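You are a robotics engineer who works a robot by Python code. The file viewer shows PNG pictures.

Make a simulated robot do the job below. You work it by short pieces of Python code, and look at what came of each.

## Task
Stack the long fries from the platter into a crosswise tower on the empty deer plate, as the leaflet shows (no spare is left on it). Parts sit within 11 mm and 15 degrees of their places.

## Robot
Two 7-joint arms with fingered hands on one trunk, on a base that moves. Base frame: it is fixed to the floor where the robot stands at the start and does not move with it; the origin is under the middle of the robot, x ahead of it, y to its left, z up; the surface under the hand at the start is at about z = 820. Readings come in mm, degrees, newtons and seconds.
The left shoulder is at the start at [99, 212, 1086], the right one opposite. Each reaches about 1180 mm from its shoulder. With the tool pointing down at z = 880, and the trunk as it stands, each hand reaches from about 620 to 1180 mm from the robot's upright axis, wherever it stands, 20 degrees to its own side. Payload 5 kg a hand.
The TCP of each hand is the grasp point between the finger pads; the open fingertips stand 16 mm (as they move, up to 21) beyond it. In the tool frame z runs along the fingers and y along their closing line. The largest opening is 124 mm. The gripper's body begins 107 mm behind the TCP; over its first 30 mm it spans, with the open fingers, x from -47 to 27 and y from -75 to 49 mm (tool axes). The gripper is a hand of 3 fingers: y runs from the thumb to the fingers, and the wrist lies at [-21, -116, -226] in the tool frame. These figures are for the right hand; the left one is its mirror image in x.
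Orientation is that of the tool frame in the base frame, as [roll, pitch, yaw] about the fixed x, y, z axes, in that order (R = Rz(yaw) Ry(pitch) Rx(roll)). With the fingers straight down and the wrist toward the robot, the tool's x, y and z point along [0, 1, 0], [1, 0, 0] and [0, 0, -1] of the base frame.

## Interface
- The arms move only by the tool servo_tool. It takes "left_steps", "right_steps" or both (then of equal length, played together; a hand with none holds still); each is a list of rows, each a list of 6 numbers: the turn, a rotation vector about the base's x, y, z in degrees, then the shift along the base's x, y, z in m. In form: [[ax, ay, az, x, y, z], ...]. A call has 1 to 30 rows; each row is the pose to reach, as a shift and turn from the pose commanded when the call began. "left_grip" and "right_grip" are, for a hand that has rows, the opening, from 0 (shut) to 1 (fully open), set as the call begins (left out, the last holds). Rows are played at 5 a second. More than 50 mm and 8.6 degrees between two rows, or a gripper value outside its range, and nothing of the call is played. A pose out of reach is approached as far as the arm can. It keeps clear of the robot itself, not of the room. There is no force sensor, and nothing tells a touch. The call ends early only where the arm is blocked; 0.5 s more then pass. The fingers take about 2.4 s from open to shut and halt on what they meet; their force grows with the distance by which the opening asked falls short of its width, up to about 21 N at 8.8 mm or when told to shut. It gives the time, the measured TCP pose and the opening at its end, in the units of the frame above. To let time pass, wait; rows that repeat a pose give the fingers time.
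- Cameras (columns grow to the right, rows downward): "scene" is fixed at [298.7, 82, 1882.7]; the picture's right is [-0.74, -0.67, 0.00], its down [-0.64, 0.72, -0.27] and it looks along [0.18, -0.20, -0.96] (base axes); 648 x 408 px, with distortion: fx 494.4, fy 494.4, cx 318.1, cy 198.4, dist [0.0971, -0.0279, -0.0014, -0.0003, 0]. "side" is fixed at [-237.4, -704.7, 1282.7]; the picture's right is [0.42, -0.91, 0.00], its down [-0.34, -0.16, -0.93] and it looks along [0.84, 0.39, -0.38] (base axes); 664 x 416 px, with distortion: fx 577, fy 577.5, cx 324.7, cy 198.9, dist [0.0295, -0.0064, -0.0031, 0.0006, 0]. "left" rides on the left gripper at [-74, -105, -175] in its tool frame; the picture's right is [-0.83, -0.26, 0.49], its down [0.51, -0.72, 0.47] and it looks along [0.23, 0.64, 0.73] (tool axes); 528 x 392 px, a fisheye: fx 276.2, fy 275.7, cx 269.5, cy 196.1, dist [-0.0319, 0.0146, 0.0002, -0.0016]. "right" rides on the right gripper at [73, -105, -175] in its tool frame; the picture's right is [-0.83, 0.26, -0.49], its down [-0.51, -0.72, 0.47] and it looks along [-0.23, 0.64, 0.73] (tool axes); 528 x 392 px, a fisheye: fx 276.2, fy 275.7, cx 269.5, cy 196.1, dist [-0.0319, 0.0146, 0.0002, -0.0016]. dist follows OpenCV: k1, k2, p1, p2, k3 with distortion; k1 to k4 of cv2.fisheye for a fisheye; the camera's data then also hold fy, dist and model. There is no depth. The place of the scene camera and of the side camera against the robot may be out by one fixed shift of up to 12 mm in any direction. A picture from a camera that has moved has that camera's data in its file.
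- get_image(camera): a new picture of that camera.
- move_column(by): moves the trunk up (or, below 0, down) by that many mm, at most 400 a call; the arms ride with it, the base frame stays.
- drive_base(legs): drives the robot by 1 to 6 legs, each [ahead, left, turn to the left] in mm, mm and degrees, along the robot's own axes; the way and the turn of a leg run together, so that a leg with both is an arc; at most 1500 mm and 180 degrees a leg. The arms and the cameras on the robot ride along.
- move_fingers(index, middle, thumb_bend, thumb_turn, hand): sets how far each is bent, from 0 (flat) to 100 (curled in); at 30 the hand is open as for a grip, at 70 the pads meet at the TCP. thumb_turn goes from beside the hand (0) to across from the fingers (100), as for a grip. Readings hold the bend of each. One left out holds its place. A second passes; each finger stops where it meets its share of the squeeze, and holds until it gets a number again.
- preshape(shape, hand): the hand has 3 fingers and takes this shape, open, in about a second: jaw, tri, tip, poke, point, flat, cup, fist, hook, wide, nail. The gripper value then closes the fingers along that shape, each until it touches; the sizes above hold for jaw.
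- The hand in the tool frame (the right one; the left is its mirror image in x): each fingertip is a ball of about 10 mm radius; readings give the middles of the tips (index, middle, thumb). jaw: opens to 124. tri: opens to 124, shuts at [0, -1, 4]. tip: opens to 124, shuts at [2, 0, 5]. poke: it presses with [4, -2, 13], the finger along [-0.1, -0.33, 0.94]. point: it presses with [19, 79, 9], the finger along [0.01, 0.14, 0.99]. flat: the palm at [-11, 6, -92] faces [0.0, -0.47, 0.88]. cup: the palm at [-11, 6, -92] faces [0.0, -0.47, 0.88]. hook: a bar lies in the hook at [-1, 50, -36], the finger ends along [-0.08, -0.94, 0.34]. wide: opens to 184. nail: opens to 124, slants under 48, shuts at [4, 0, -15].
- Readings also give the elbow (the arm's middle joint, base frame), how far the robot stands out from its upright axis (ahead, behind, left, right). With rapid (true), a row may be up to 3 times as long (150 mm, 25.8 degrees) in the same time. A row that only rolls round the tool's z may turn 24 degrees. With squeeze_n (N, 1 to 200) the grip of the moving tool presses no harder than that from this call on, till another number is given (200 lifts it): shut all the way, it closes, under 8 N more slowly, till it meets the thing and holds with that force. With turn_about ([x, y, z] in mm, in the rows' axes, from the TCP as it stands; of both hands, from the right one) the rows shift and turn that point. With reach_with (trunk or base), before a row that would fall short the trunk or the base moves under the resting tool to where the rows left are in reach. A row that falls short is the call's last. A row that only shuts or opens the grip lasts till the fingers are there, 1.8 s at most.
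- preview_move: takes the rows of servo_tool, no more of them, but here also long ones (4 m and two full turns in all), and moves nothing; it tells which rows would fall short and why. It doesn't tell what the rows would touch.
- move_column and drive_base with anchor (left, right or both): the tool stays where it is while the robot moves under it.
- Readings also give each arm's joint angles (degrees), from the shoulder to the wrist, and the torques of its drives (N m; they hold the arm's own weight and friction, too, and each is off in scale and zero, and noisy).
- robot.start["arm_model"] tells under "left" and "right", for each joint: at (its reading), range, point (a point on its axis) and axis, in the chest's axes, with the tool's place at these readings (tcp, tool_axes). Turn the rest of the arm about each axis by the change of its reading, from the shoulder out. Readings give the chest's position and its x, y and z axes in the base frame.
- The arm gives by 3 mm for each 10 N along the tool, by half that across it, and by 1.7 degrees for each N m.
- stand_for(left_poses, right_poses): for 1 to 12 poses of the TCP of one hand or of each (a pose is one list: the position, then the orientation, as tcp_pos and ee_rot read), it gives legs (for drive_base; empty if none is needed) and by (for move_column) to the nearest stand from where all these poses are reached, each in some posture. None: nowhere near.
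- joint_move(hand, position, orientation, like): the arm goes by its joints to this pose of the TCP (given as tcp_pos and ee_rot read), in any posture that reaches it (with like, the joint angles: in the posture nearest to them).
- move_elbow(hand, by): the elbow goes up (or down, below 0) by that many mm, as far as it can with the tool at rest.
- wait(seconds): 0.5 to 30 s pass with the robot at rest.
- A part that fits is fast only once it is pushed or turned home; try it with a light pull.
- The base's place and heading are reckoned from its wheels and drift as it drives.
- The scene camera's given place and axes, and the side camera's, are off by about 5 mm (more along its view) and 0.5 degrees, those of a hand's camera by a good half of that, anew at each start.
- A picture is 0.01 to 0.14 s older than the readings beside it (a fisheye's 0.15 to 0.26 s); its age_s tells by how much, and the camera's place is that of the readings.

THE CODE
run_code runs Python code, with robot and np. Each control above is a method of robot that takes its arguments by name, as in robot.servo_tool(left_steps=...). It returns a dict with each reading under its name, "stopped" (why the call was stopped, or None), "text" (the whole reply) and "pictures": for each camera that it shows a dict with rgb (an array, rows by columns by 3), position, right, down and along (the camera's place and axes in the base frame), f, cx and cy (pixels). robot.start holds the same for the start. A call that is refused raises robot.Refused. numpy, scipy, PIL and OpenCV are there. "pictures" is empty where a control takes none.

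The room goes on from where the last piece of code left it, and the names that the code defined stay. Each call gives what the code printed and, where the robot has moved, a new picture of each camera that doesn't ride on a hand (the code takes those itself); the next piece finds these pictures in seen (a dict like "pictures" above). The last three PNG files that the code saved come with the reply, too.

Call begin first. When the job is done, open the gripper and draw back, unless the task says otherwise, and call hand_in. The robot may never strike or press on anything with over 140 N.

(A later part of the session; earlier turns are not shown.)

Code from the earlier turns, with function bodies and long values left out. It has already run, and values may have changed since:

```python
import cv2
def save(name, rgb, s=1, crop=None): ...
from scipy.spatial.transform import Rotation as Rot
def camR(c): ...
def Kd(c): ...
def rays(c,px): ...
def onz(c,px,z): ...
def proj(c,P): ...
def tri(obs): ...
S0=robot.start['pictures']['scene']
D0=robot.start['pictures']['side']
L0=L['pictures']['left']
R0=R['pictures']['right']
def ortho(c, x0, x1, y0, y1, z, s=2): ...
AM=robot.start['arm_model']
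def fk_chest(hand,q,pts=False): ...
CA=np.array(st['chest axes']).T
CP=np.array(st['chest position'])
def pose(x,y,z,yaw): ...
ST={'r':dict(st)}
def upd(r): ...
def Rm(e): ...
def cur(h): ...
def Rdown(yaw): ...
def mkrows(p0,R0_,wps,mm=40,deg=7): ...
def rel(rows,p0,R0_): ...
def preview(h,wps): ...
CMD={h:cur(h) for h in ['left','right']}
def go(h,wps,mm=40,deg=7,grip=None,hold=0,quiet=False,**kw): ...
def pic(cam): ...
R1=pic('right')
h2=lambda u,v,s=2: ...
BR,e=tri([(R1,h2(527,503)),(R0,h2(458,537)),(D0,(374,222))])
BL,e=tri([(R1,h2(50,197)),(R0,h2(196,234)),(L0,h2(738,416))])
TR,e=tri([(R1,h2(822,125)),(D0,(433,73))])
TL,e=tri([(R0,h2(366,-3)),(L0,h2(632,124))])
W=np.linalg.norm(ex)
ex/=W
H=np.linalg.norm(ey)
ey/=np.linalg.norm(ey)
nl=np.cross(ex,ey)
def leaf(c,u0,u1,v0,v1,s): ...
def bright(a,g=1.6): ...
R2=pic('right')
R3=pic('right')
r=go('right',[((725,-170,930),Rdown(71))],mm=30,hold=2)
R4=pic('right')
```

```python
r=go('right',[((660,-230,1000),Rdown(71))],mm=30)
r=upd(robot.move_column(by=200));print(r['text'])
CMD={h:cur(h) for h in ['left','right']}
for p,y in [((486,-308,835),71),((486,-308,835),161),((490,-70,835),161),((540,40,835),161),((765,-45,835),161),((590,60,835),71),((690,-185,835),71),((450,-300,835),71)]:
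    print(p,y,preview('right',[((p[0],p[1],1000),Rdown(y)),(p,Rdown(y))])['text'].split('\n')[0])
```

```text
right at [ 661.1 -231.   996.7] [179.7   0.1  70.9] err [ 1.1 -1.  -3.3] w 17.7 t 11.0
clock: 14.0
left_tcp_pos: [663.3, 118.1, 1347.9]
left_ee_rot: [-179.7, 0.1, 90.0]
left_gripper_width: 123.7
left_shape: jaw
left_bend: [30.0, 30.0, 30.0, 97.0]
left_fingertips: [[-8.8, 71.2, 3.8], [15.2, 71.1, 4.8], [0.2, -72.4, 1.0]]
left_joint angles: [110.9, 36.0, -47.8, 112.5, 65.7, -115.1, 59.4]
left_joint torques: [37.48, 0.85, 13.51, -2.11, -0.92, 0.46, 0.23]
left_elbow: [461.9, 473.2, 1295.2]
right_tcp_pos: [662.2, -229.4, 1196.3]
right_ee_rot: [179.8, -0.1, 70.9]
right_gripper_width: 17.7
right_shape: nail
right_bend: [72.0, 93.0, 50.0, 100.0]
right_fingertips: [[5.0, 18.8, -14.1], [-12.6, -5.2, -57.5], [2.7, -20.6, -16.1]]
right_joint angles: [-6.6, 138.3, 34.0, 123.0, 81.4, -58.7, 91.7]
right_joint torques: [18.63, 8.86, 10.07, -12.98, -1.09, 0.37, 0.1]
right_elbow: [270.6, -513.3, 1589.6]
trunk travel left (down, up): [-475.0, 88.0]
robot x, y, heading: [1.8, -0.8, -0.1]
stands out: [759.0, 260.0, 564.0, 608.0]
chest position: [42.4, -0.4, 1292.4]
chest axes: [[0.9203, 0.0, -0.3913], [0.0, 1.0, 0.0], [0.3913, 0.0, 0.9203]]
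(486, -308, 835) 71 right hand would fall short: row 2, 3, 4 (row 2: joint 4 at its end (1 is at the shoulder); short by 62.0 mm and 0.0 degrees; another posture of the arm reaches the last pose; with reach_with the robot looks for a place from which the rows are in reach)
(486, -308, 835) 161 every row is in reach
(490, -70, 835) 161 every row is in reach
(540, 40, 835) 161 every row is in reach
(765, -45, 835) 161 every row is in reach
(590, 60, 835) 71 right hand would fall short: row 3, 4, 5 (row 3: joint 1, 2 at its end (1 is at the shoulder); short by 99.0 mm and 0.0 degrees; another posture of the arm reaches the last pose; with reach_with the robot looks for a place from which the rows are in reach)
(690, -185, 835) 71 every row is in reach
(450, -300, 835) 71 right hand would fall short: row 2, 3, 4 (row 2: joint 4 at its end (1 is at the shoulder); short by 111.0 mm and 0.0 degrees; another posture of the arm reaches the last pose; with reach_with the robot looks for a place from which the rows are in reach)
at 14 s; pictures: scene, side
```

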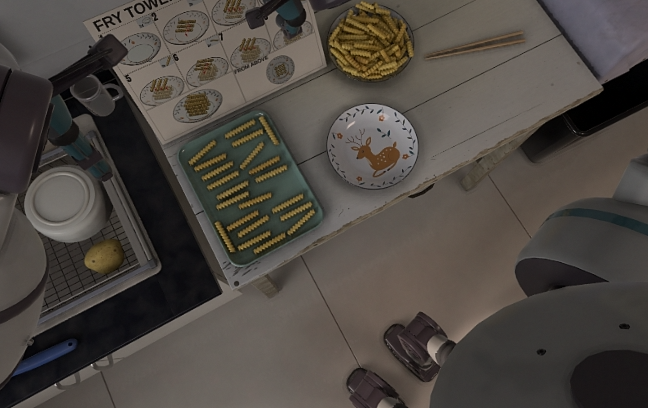

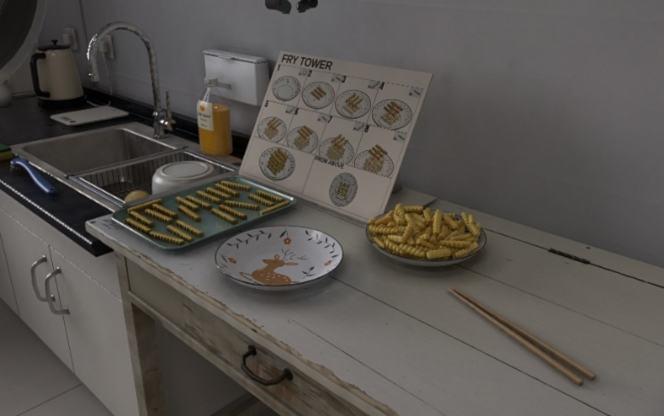

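```python
from scipy.optimize import least_squares
def ik(h,p,Rt,CP,CA,q0,w=0.02):
    lo,hi=np.array(AM[h]['range']).T;mid=(lo+hi)/2;half=(hi-lo)/2
    pc=CA.T@(np.array(p)-CP);Rc=CA.T@Rt
    def f(q):
        T,A=fk_chest(h,q)
        return np.r_[T-pc,200*Rot.from_matrix(A@Rc.T).as_rotvec(),3*((q-mid)/half)**3]
    s=least_squares(f,np.clip(q0,lo+1,hi-1),bounds=(lo,hi),max_nfev=40)
    return s.x,np.linalg.norm(s.fun[:6]),np.minimum(s.x-lo,hi-s.x).min()
r=ST['r'];CA2=np.array(r['chest axes']).T;CP2=np.array(r['chest position'])
tests=[((486,-308,835),71),((486,-308,980),71),((486,-308,835),161),((486,-308,980),161),((490,-70,835),161),((540,40,835),161),((765,-45,835),161),((590,60,835),71),((690,-185,835),71)]
for nm,(cp,ca) in {'low':(CP,CA),'high':(CP2,CA2)}.items():
  for dx,dy,dt in [(-150,0,0),(-150,75,0),(-150,60,-10),(-200,100,0)]:
    Rz=Rm([0,0,dt]);q=np.array([30,70,10,110,60,-50,80.]);out=[]
    for p,y in tests:
        q,e,m=ik('right',p,Rdown(y),Rz@cp+[dx,dy,0],Rz@ca,q);out.append('%d/%d'%(m,e))
    print(nm,dx,dy,dt,out,q)
```

```text
low -150 0 0 ['10/0', '12/0', '29/0', '31/0', '24/0', '34/0', '43/0', '22/0', '30/0'] [118.7  44.9 -83.3 103.7  49.1 -84.5  78.2]
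low -150 75 0 ['12/0', '15/0', '35/0', '36/0', '24/0', '11/0', '1/0', '0/8', '14/0'] [-32.5 132.3  58.1 103.8  61.4 -63.1  85.1]
low -150 60 -10 ['16/0', '18/0', '38/0', '33/0', '29/0', '39/0', '39/0', '24/0', '33/0'] [118.   36.1 -81.9  97.3  49.1 -81.2  71. ]
low -200 100 0 ['21/0', '23/0', '41/0', '31/0', '32/0', '40/0', '39/0', '24/0', '36/0'] [114.   49.  -75.9  94.8  49.2 -78.9  65.1]
high -150 0 0 ['23/0', '16/0', '42/0', '36/0', '36/0', '47/0', '40/0', '27/0', '40/0'] [ 84.8  38.4 -75.9  90.1  32.5 -74.2  75.2]
high -150 75 0 ['25/0', '19/0', '47/0', '41/0', '37/0', '45/0', '44/0', '28/0', '44/0'] [ 82.   44.1 -71.8  90.3  33.7 -70.5  69.8]
high -150 60 -10 ['29/0', '23/0', '50/0', '44/0', '42/0', '48/0', '27/0', '29/0', '44/0'] [ 85.2  29.7 -74.6  83.3  32.7 -70.6  66.2]
high -200 100 0 ['33/0', '27/0', '49/0', '43/0', '45/0', '53/0', '21/0', '32/0', '48/0'] [ 82.5  40.8 -68.7  80.4  35.2 -66.9  62.8]
at 14 s; pictures: none, as the robot has not moved
```

```python
r=upd(robot.drive_base(legs=[[-170,60,0]]));print(r['text'])
CMD={h:cur(h) for h in ['left','right']}
CA3=np.array(r['chest axes']).T;CP3=np.array(r['chest position'])
for q0 in [np.array([60,60,-30,100,50,-60,75.]),np.array(r['right_joint angles'])]:
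  q=q0
  for p,y in [((560,-200,1100),71)]+tests:
    q,e,m=ik('right',p,Rdown(y),CP3,CA3,q);T,A,P=fk_chest('right',q,True);print(p,y,q,round(e),round(m),CA3@P[3]+CP3)
```

```text
clock: 16.1
left_tcp_pos: [492.6, 176.8, 1349.1]
left_ee_rot: [180.0, 0.2, 90.0]
left_gripper_width: 123.7
left_shape: jaw
left_bend: [30.0, 30.0, 30.0, 97.0]
left_fingertips: [[-8.8, 71.2, 3.8], [15.2, 71.1, 4.8], [0.2, -72.4, 1.0]]
left_joint angles: [111.0, 36.0, -47.8, 112.5, 65.6, -115.0, 59.4]
left_joint torques: [37.74, 1.6, 13.88, -1.43, -1.04, 0.65, 0.23]
left_elbow: [294.8, 530.4, 1295.1]
right_tcp_pos: [490.4, -169.2, 1198.0]
right_ee_rot: [179.8, 0.0, 70.9]
right_gripper_width: 17.7
right_shape: nail
right_bend: [72.0, 93.0, 50.0, 100.0]
right_fingertips: [[5.0, 18.8, -14.1], [-12.6, -5.2, -57.5], [2.7, -20.6, -16.1]]
right_joint angles: [-6.6, 138.3, 34.1, 123.0, 81.6, -58.8, 91.5]
right_joint torques: [18.82, 8.17, 9.87, -12.91, -0.89, 0.37, 0.01]
right_elbow: [98.7, -455.3, 1591.2]
trunk travel left (down, up): [-475.0, 89.0]
robot x, y, heading: [-173.6, 65.9, 0.0]
stands out: [758.0, 260.0, 564.0, 608.0]
chest position: [-128.8, 61.4, 1291.9]
chest axes: [[0.9208, 0.0001, -0.39], [-0.0001, 1.0, -0.0001], [0.39, 0.0002, 0.9208]]
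(560, -200, 1100) 71 [113.5  57.5 -85.4 114.9  56.4 -85.5  76.5] 0 29 [ 176.9 -534.6 1289.7]
(486, -308, 835) 71 [ 67.   68.  -65.  116.2  31.3 -68.   75.4] 0 28 [  46.2 -581.7 1144.2]
(486, -308, 980) 71 [ 87.5  73.  -71.6 122.6  45.7 -75.7  72.4] 0 21 [  50.6 -597.8 1220.3]
(486, -308, 835) 161 [ 65.4  65.5 -54.9  94.4 102.1 -58.8 -57.3] 0 50 [  57.2 -573.3 1131.9]
(486, -308, 980) 161 [ 73.8  69.  -50.4 100.3 104.6 -68.9 -48.9] 0 44 [  57.2 -587.1 1177.5]
(490, -70, 835) 161 [ 71.   49.2 -61.8 103.7  79.9 -57.1 -28.1] 0 40 [ 151.4 -491.6 1071.5]
(540, 40, 835) 161 [ 76.9  36.1 -66.3  95.   75.  -57.9 -22.4] 0 49 [ 226.1 -405.8 1056.7]
(765, -45, 835) 161 [ 87.4  17.4 -56.1  41.2  87.  -66.8 -61.1] 0 39 [ 318.5 -264.5 1101.8]
(590, 60, 835) 71 [ 91.7  26.  -89.6  96.7  32.8 -85.3  94.6] 0 30 [ 305.2 -327.7 1122.8]
(690, -185, 835) 71 [ 83.   41.2 -71.8  86.5  33.9 -70.2  68.7] 0 45 [ 226.6 -439.8 1102.8]
(560, -200, 1100) 71 [-31.6 129.1  50.5 114.9  66.6 -65.4  87.7] 0 18 [ 166.4 -503.9 1453. ]
(486, -308, 835) 71 [-44.5 123.7  29.3 116.2  32.3 -49.2 109.8] 0 21 [ 160.7 -538.3 1362.7]
(486, -308, 980) 71 [-27.  117.6  30.3 122.5  50.2 -55.3  92.3] 0 21 [  91.5 -565.9 1413.3]
(486, -308, 835) 161 [-43.7 125.6  24.7  94.4 -16.3  29.8  85.9] 0 21 [ 169.4 -530.6 1369.6]
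(486, -308, 980) 161 [-26.8 120.5  24.5 100.3 -31.   39.7 104.9] 0 26 [ 106.1 -554.8 1424.5]
(490, -70, 835) 161 [-49.5 142.3  34.7 103.7 -37.3  11.8 122.2] 0 5 [ 271.5 -426.5 1374. ]
(540, 40, 835) 161 [-63.  147.   56.   94.9 -72.5  22.3 156.3] 0 0 [ 307.5 -385.9 1293.6]
(765, -45, 835) 161 [-66.  147.   59.1  70.5 -39.5  24.6 115.4] 70 0 [ 308.  -385.  1273.4]
(590, 60, 835) 71 [-66.  147.   62.5 105.2  41.8 -58.6 111.1] 64 0 [ 308.5 -384.1 1275.2]
(690, -185, 835) 71 [-60.6 144.2  50.9  86.5  52.  -48.5  95.1] 0 3 [ 294.2 -407.2 1307.2]
at 16 s; pictures: scene, side
```

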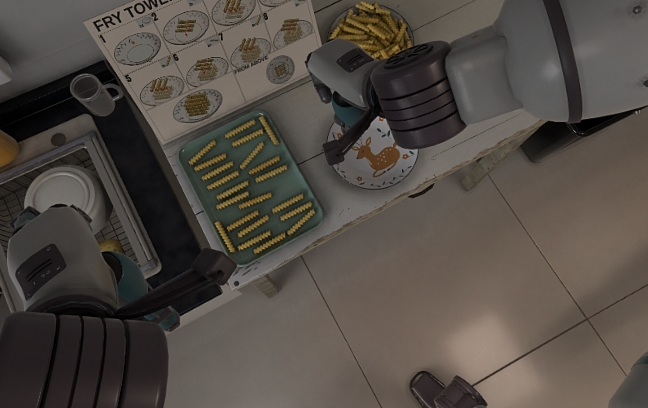

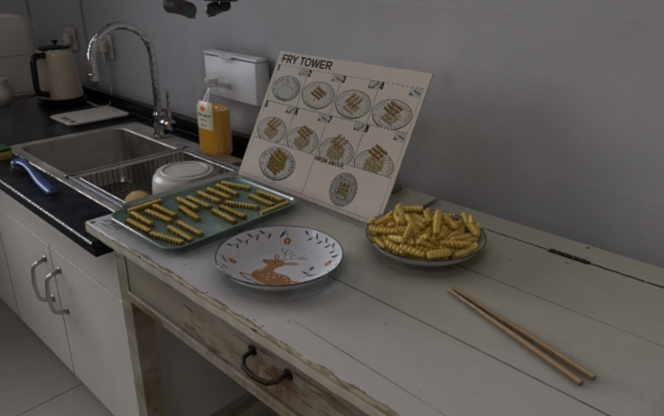

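```python
q,e,m=ik('right',(540,-200,1150),Rdown(100),CP3,CA3,np.array([100,60,-70,110,70,-80,40.]));print(q,e,m)
try:
    r=upd(robot.joint_move(hand='right',position=[540,-200,1150],orientation=[180,0,100],like=[float(a) for a in q]));print(r['text'])
    CMD['right']=(np.array([540,-200,1150.]),Rdown(100))
except robot.Refused as ex_: print(ex_)
for p,y in tests:
    print(p,y,preview('right',[((p[0],p[1],1000),Rdown(y)),(p,Rdown(y))])['text'].split('\n')[0])
```

```text
[108.7  62.8 -73.1 115.1  69.  -75.   42.9] 0.010861938347706452 28.909863761727152
clock: 23.9
left_tcp_pos: [493.0, 176.6, 1349.1]
left_ee_rot: [-179.9, 0.2, 90.0]
left_gripper_width: 123.7
left_shape: jaw
left_bend: [30.0, 30.0, 30.0, 97.0]
left_fingertips: [[-8.8, 71.2, 3.8], [15.4, 71.8, 4.0], [0.2, -72.4, 1.0]]
left_joint angles: [110.6, 36.0, -47.7, 112.5, 65.4, -115.0, 59.3]
left_joint torques: [36.78, 0.55, 13.32, -2.68, -0.85, 0.57, 0.19]
left_elbow: [293.6, 531.7, 1295.7]
right_tcp_pos: [539.8, -200.6, 1150.5]
right_ee_rot: [179.7, 0.0, 99.9]
right_gripper_width: 17.7
right_shape: nail
right_bend: [72.0, 93.0, 50.0, 100.0]
right_fingertips: [[5.0, 18.8, -14.1], [-12.6, -5.2, -57.5], [2.7, -20.6, -16.1]]
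right_joint angles: [105.5, 62.4, -69.6, 115.3, 68.0, -76.2, 42.8]
right_joint torques: [21.74, 0.78, 13.24, -2.56, -0.69, 1.15, 0.04]
right_elbow: [139.7, -557.6, 1266.3]
trunk travel left (down, up): [-475.0, 89.0]
robot x, y, heading: [-173.5, 65.9, 0.0]
stands out: [780.0, 260.0, 564.0, 709.0]
chest position: [-128.0, 61.1, 1294.5]
chest axes: [[0.922, 0.0001, -0.3872], [-0.0001, 1.0, 0.0], [0.3872, 0.0, 0.922]]
(486, -308, 835) 71 every row is in reach
(486, -308, 980) 71 every row is in reach
(486, -308, 835) 161 every row is in reach
(486, -308, 980) 161 every row is in reach
(490, -70, 835) 161 every row is in reach
(540, 40, 835) 161 every row is in reach
(765, -45, 835) 161 every row is in reach
(590, 60, 835) 71 every row is in reach
(690, -185, 835) 71 every row is in reach
at 24 s; pictures: scene, side
```

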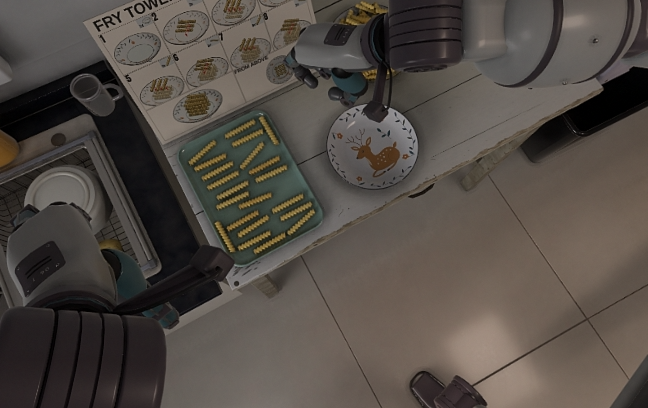

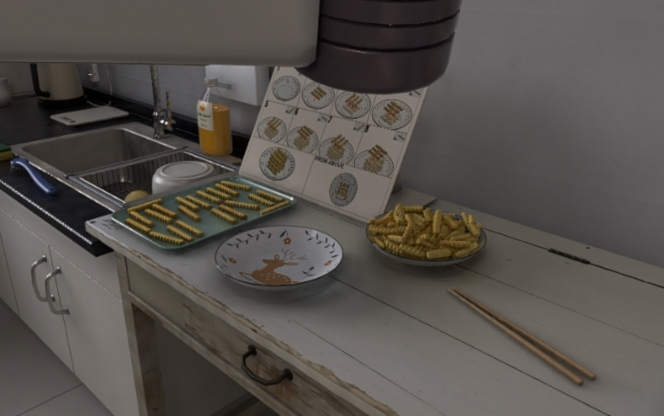

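```python
r=upd(robot.preshape(shape='tip',hand='right'))
def grip(g,n=4,h='right',**kw):
    r=upd(robot.servo_tool(**{h+'_steps':[[0,0,0,0,0,0]]*n,h+'_grip':float(g)},**kw));return r
for g in [1,0.8,0.7,0.6,0.5,0.3,0.15,0.0,0.7]:
    r=grip(g,6);print(g,r['right_gripper_width'],r['right_bend'],r['right_fingertips'])
V=[]
def view(name=None,s=2):
    c=pic('right');c=dict(c);c['tcp']=cur('right');c['tips']=np.array(ST['r']['right_fingertips']);V.append(c)
    if name: save(name,bright(c['rgb'],1.4),s)
    return c
go('right',[((560,-170,950),Rdown(161))],hold=2);view('a.png')
go('right',[((660,-130,900),Rdown(161))],hold=2);view('b.png')
go('right',[((550,-90,900),Rdown(161))],hold=2);view('c.png')
```

```text
1 117.2 [30.0, 93.0, 34.0, 97.0] [[-0.2, 70.8, 2.6], [-12.6, -5.2, -57.5], [0.4, -71.7, 1.8]]
0.8 100.2 [37.0, 93.0, 38.0, 98.0] [[0.3, 59.0, 4.8], [-12.6, -5.2, -57.5], [0.4, -60.0, 3.7]]
0.7 88.8 [41.0, 93.0, 42.0, 99.0] [[-0.8, 53.0, 5.0], [-12.6, -5.2, -57.5], [0.5, -54.4, 3.8]]
0.6 75.1 [46.0, 93.0, 46.0, 100.0] [[-0.3, 45.8, 4.6], [-12.6, -5.2, -57.5], [0.2, -47.9, 4.0]]
0.5 61.5 [49.0, 93.0, 50.0, 100.0] [[-0.4, 41.8, 5.1], [-12.6, -5.2, -57.5], [0.5, -40.2, 4.2]]
0.3 37.4 [57.0, 93.0, 58.0, 100.0] [[0.7, 27.5, 5.1], [-13.6, -5.0, -56.9], [-0.4, -30.4, 3.5]]
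0.15 20.3 [63.0, 93.0, 64.0, 100.0] [[1.3, 19.5, 4.5], [-13.6, -5.0, -56.9], [-0.3, -19.6, 3.1]]
0.0 0.0 [70.0, 100.0, 70.0, 100.0] [[3.8, 5.8, 4.9], [-12.7, -4.0, -70.5], [-0.7, -7.8, 2.9]]
0.7 84.2 [41.0, 93.0, 44.0, 100.0] [[0.0, 53.2, 4.6], [-13.5, -3.8, -56.8], [-0.5, -53.7, 2.4]]
right at [ 558.7 -168.3  949.8] [179.8   0.2 161.1] err [-1.3  1.7 -0.2] w 84.2 t 46.9
right at [ 659.6 -127.4  900.2] [179.9   0.1 161.1] err [-0.4  2.6  0.2] w 84.3 t 48.4
right at [549.8 -90.7 901.8] [179.8   0.2 161. ] err [-0.2 -0.7  1.8] w 84.3 t 49.6
at 50 s; pictures: scene, side, a.png, b.png, c.png
```

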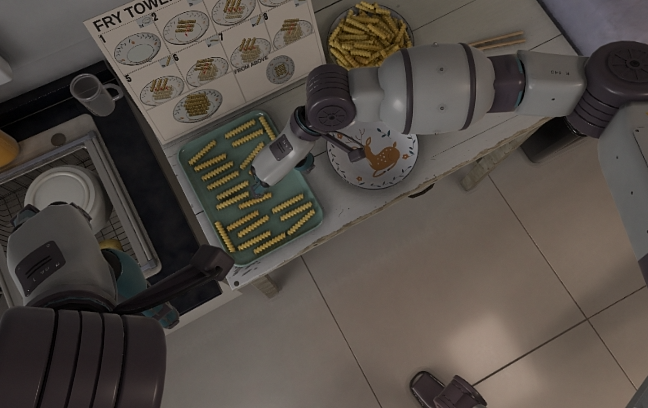

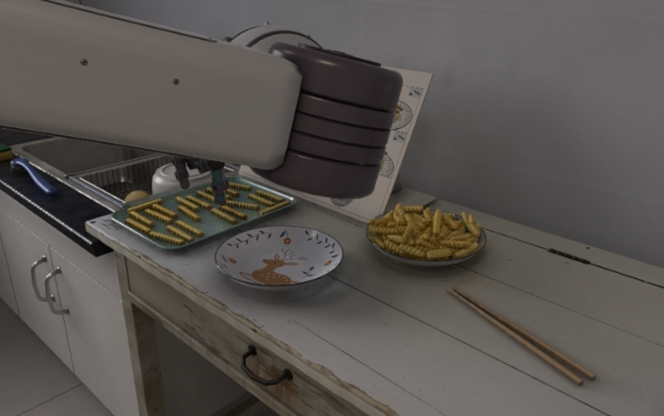

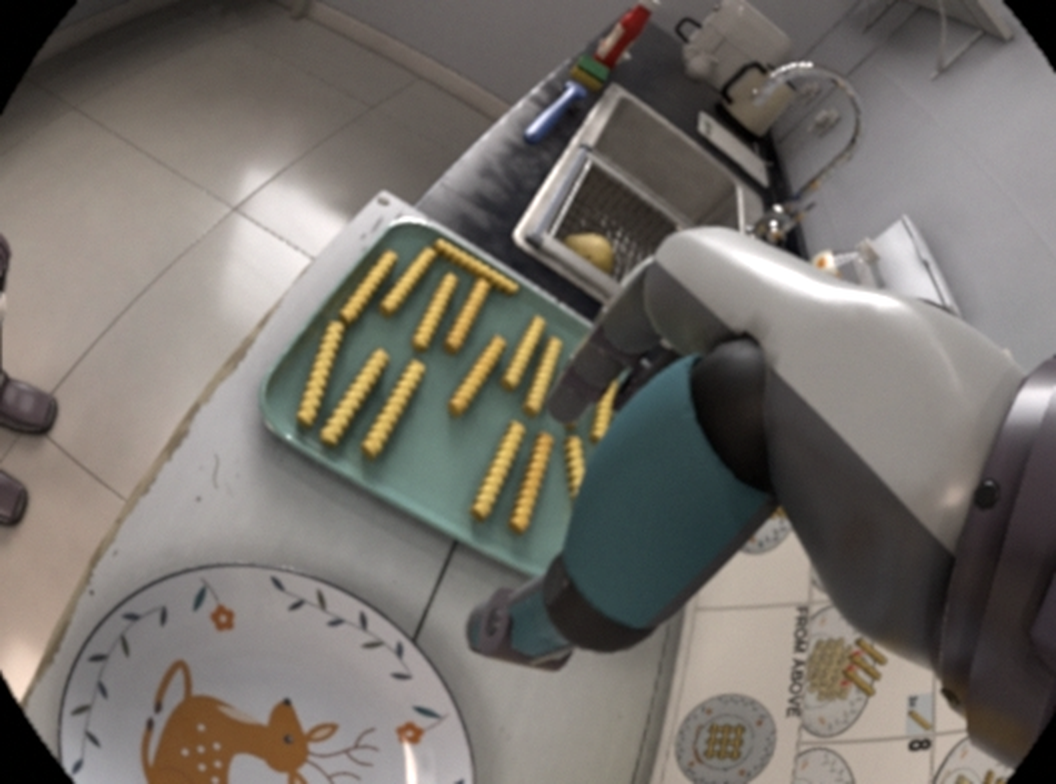

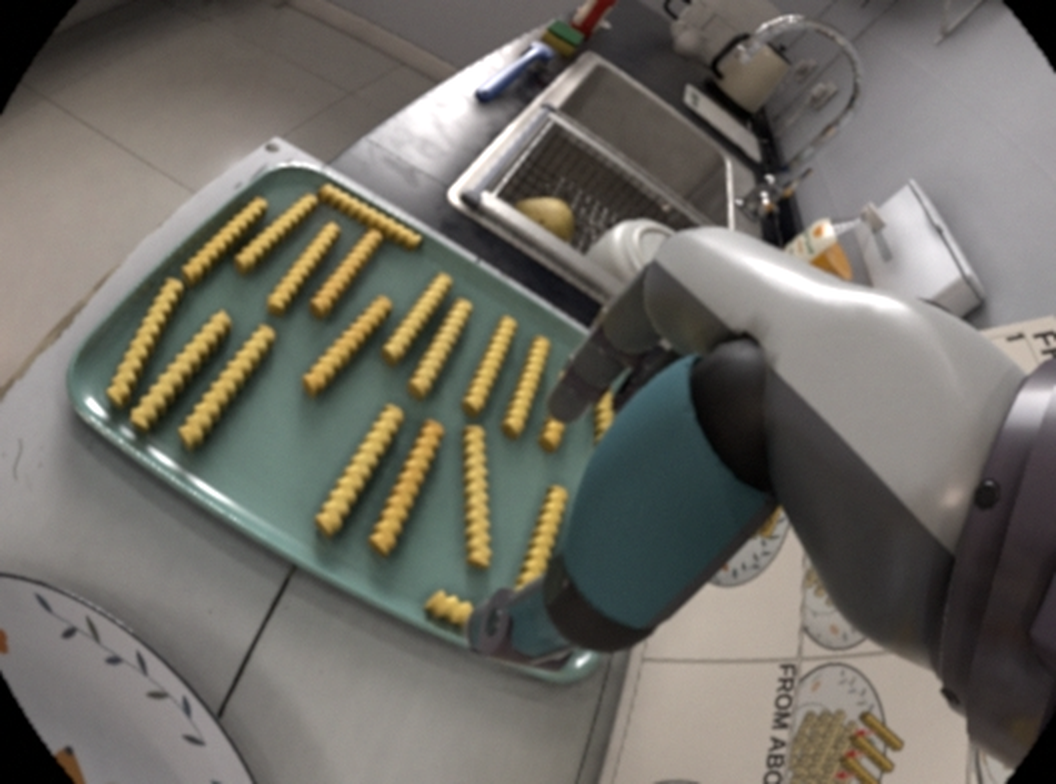

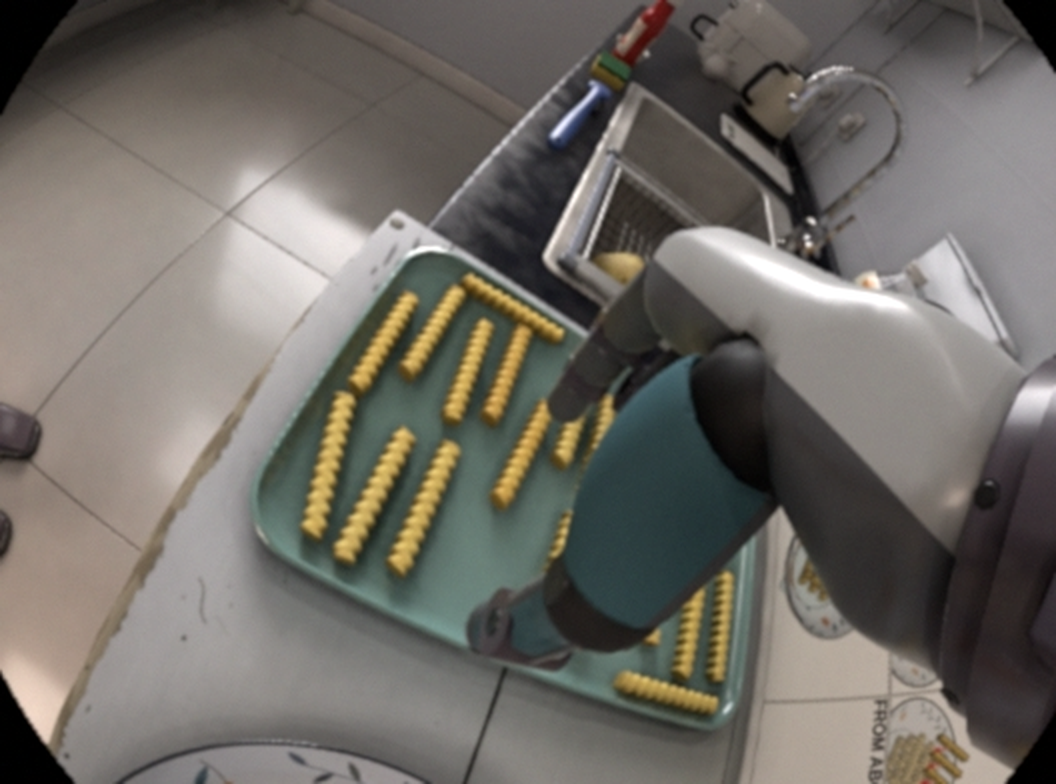

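```python
for p,y in [((720,-100,900),161),((690,-20,900),150),((640,-30,890),120),((700,-130,900),110),((690,-200,900),71),((620,-100,890),71),((560,-150,890),71),((520,-330,920),71),((500,-330,910),116),((540,-330,910),161),((480,-290,900),161)]:
    go('right',[(p,Rdown(y))],hold=2);view()
def sheet(cs,name,n=3,s=1):
    ims=[bright(c['rgb'],1.3) for c in cs]
    while len(ims)%n: ims.append(np.zeros_like(ims[0]))
    save(name,np.vstack([np.hstack(ims[i:i+n]) for i in range(0,len(ims),n)]),s)
sheet(V[3:9],'a.png');sheet(V[9:],'b.png')
```

```text
right at [718.3 -99.8 900.3] [179.8   0.1 161. ] err [-1.7  0.2  0.3] w 84.3 t 51.5
right at [688.7 -21.1 903.2] [-179.8    0.1  150.1] err [-1.3 -1.1  3.2] w 84.3 t 52.7
right at [639.9 -28.6 890.4] [179.9   0.  119.8] err [-0.1  1.4  0.4] w 84.3 t 54.3
right at [ 698.3 -129.2  900.1] [-179.9   -0.1  110. ] err [-1.7  0.8  0.1] w 84.3 t 55.7
right at [ 690.1 -200.1  900.8] [180.    0.   71.1] err [ 0.1 -0.1  0.8] w 84.3 t 57.5
right at [ 619.1 -101.6  890.7] [179.9   0.   71.1] err [-0.9 -1.6  0.7] w 84.3 t 59.0
right at [ 559.5 -150.9  890.5] [179.9   0.   71.2] err [-0.5 -0.9  0.5] w 84.3 t 60.2
right at [ 521.8 -331.5  920.3] [180.    0.   71.2] err [ 1.8 -1.5  0.3] w 84.3 t 62.1
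right at [ 500.7 -330.7  910.7] [179.6   0.3 116. ] err [ 0.7 -0.7  0.7] w 84.3 t 63.9
right at [ 539.4 -329.9  911.2] [179.9   0.2 161.1] err [-0.6  0.1  1.2] w 84.3 t 66.0
right at [ 480.8 -289.9  900.5] [180.    0.2 161. ] err [0.8 0.1 0.5] w 84.3 t 67.1
at 67 s; pictures: scene, side, a.png, b.png
```

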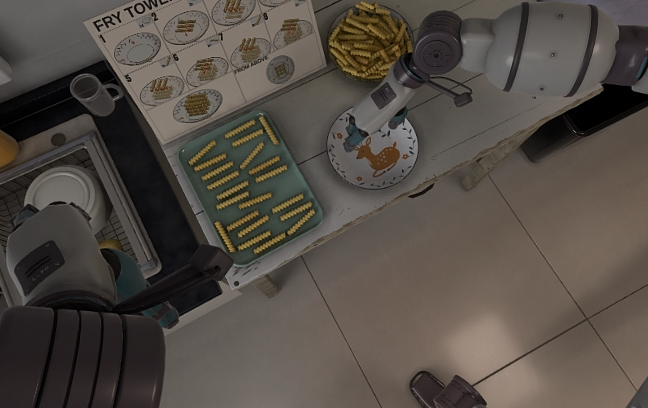

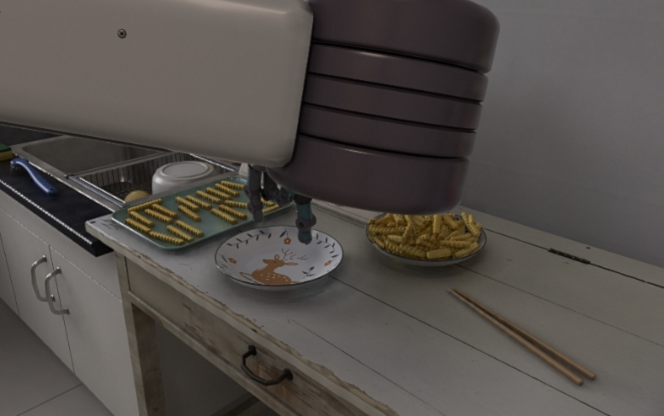

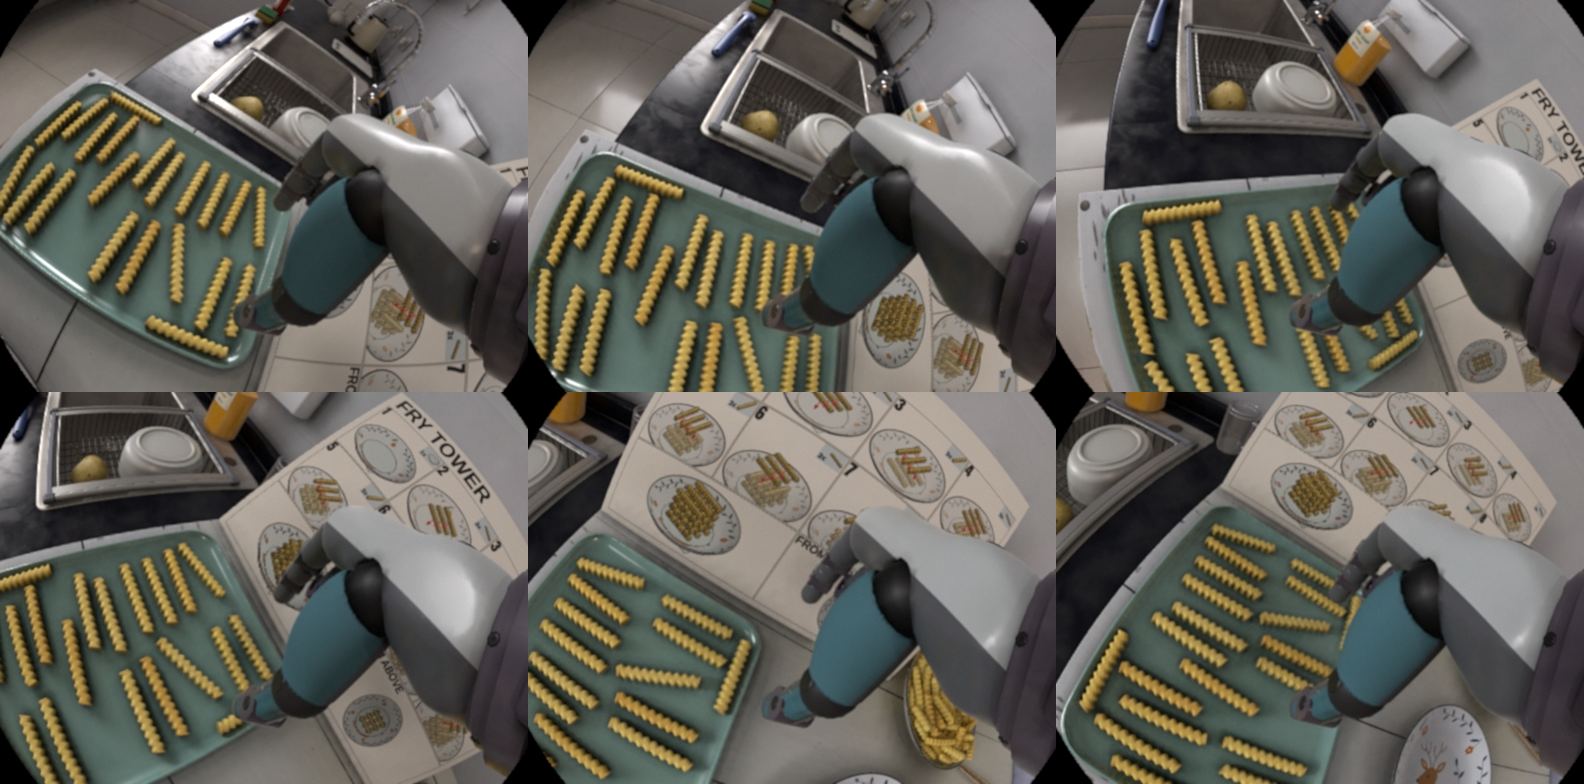

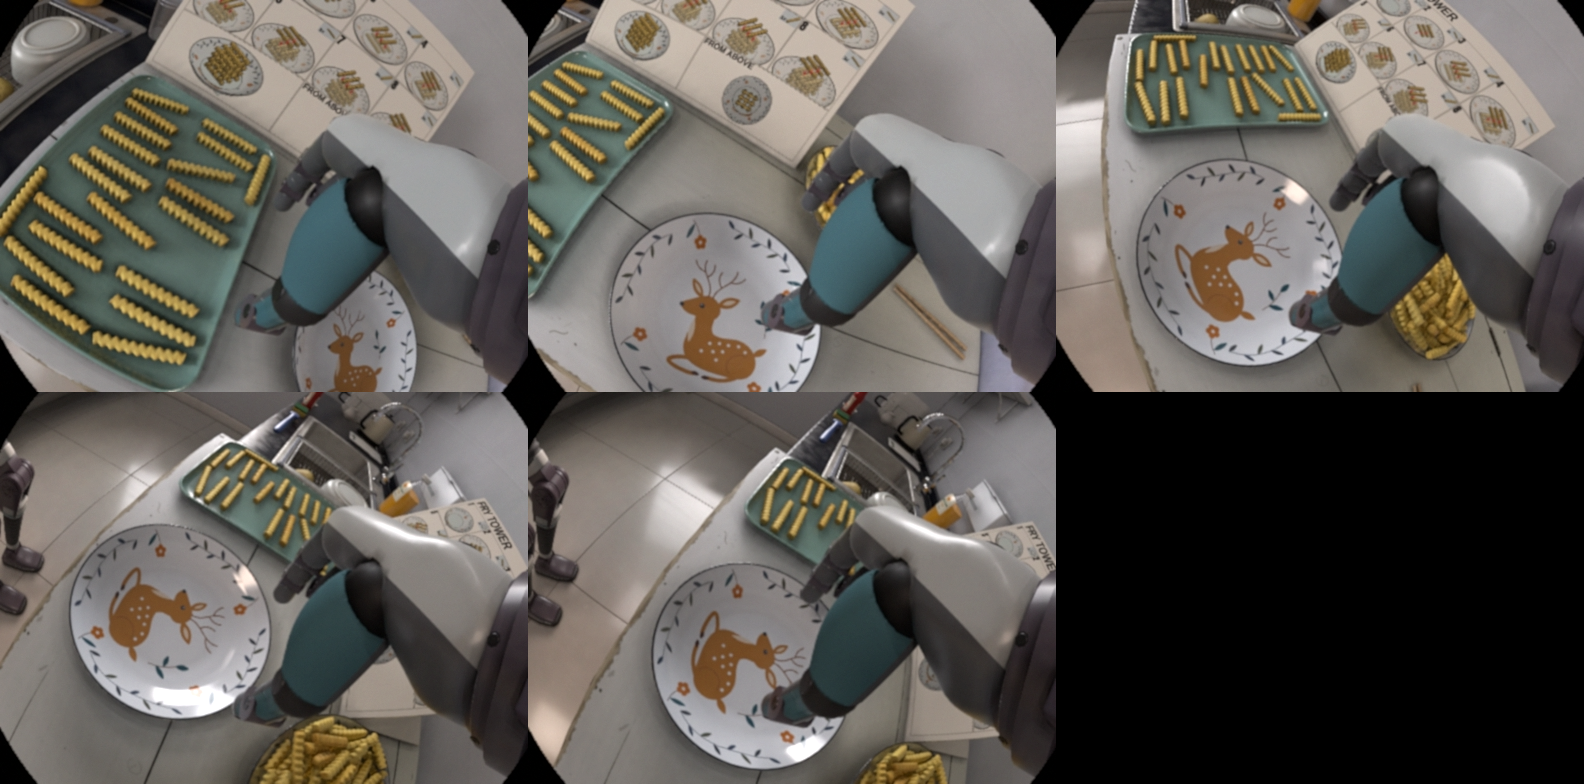

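```python
from scipy import ndimage as ndi
def yel(c):
    a=np.asarray(c['rgb']).astype(float);return (a[...,0]-a[...,2])/(a[...,0]+a[...,2]+20)
def fmask(c,t=0.2): return yel(c)>t
# first guess from the scene camera
so=ortho(S0,430,830,-240,120,833,2);m=fmask({'rgb':so},0.22);lab,n=ndi.label(m);F=[]
for i in range(1,n+1):
    yy,xx=np.nonzero(lab==i)
    if len(yy)<1500: continue
    P=np.c_[830-yy/2,120-xx/2];w,v=np.linalg.eigh(np.cov(P.T));th=np.degrees(np.arctan2(v[1,1],v[0,1]))
    th=(th+50)%180-50
    print(P.mean(0),round(th),np.sqrt(12*w));F.append([*P.mean(0),th])
print(len(F))
save('a.png',np.hstack([so,np.dstack([m*255]*3)]))
save('b.png',np.hstack([np.dstack([fmask(V[i])*255]*3) for i in (3,9)]),1.5)
```

```text
[763.3 -43.3] 87 [13.3 75.4]
[ 741.  -142.7] 73 [13.3 73.4]
[733.7 -39.8] 69 [14.4 74.2]
[ 702.  -161.4] 63 [ 52.7 103.1]
[707.5 -36.7] 73 [14.1 73. ]
[682.8 -29.3] 72 [13.6 73.1]
[ 675.6 -113.5] 94 [11.6 73.9]
[650.5 -26.6] 72 [13.5 71.9]
[ 639.1 -115.5] 72 [13.4 73.7]
[634.7 -10.7] 68 [13.7 72.8]
[ 614.7 -112. ] 68 [12.8 72.5]
[588.4  35.5] 86 [ 55.3 103.5]
[597.6 -42.5] 64 [13.5 73.7]
[561.1   2.3] 76 [13.5 75.1]
[540.  -85.8] 71 [12.6 72.6]
[536.9  22.5] 69 [13.7 75.3]
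[514.7 -84.5] 70 [12.6 71.3]
[499.9 -30.9] 77 [ 16.  156.4]
18
at 67 s; pictures: a.png, b.png
```

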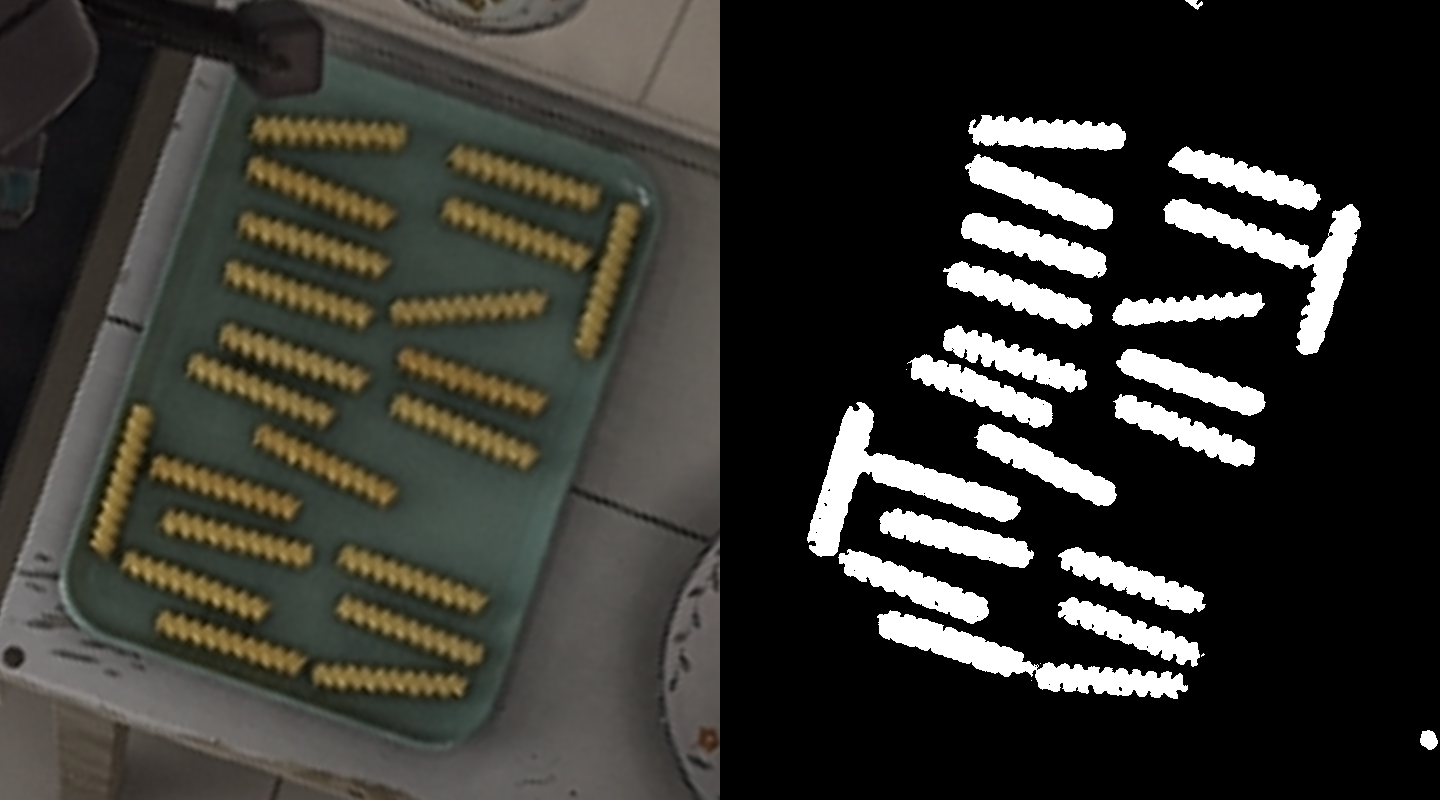

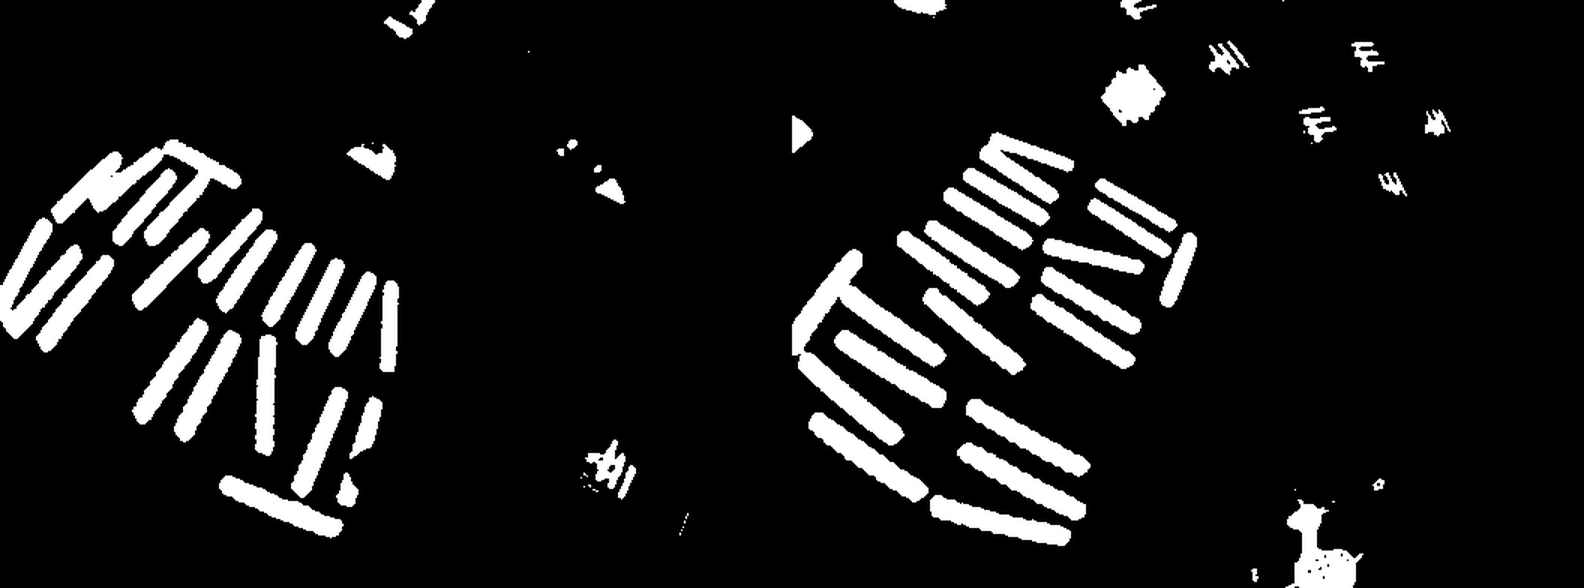

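```python
save('a.png',bright(V[9]['rgb'],1.4),6,(10,180,220,380))
save('b.png',bright(V[4]['rgb'],1.4),6,(60,190,300,392))
a=V[9]['rgb'].astype(int)
print(a[270:345:2,150].T)
```

```text
[[ 64  62  59  47  37  35  47  98 130 139 140 137 111  78  54  45  46  46  42  32  25  41  72 100 128 139 141 128  86  48  47  52  55  54  49  42  35  52]
 [ 77  75  70  57  43  36  41  82 109 117 118 117  97  73  57  54  54  55  51  39  27  37  60  83 109 119 120 108  74  50  55  63  67  65  58  51  42  50]
 [ 72  69  65  52  39  28  22  43  58  62  63  64  54  46  43  47  50  50  46  34  21  19  32  43  60  64  65  57  41  38  49  57  60  59  53  45  34  32]]
at 67 s; pictures: a.png, b.png
```

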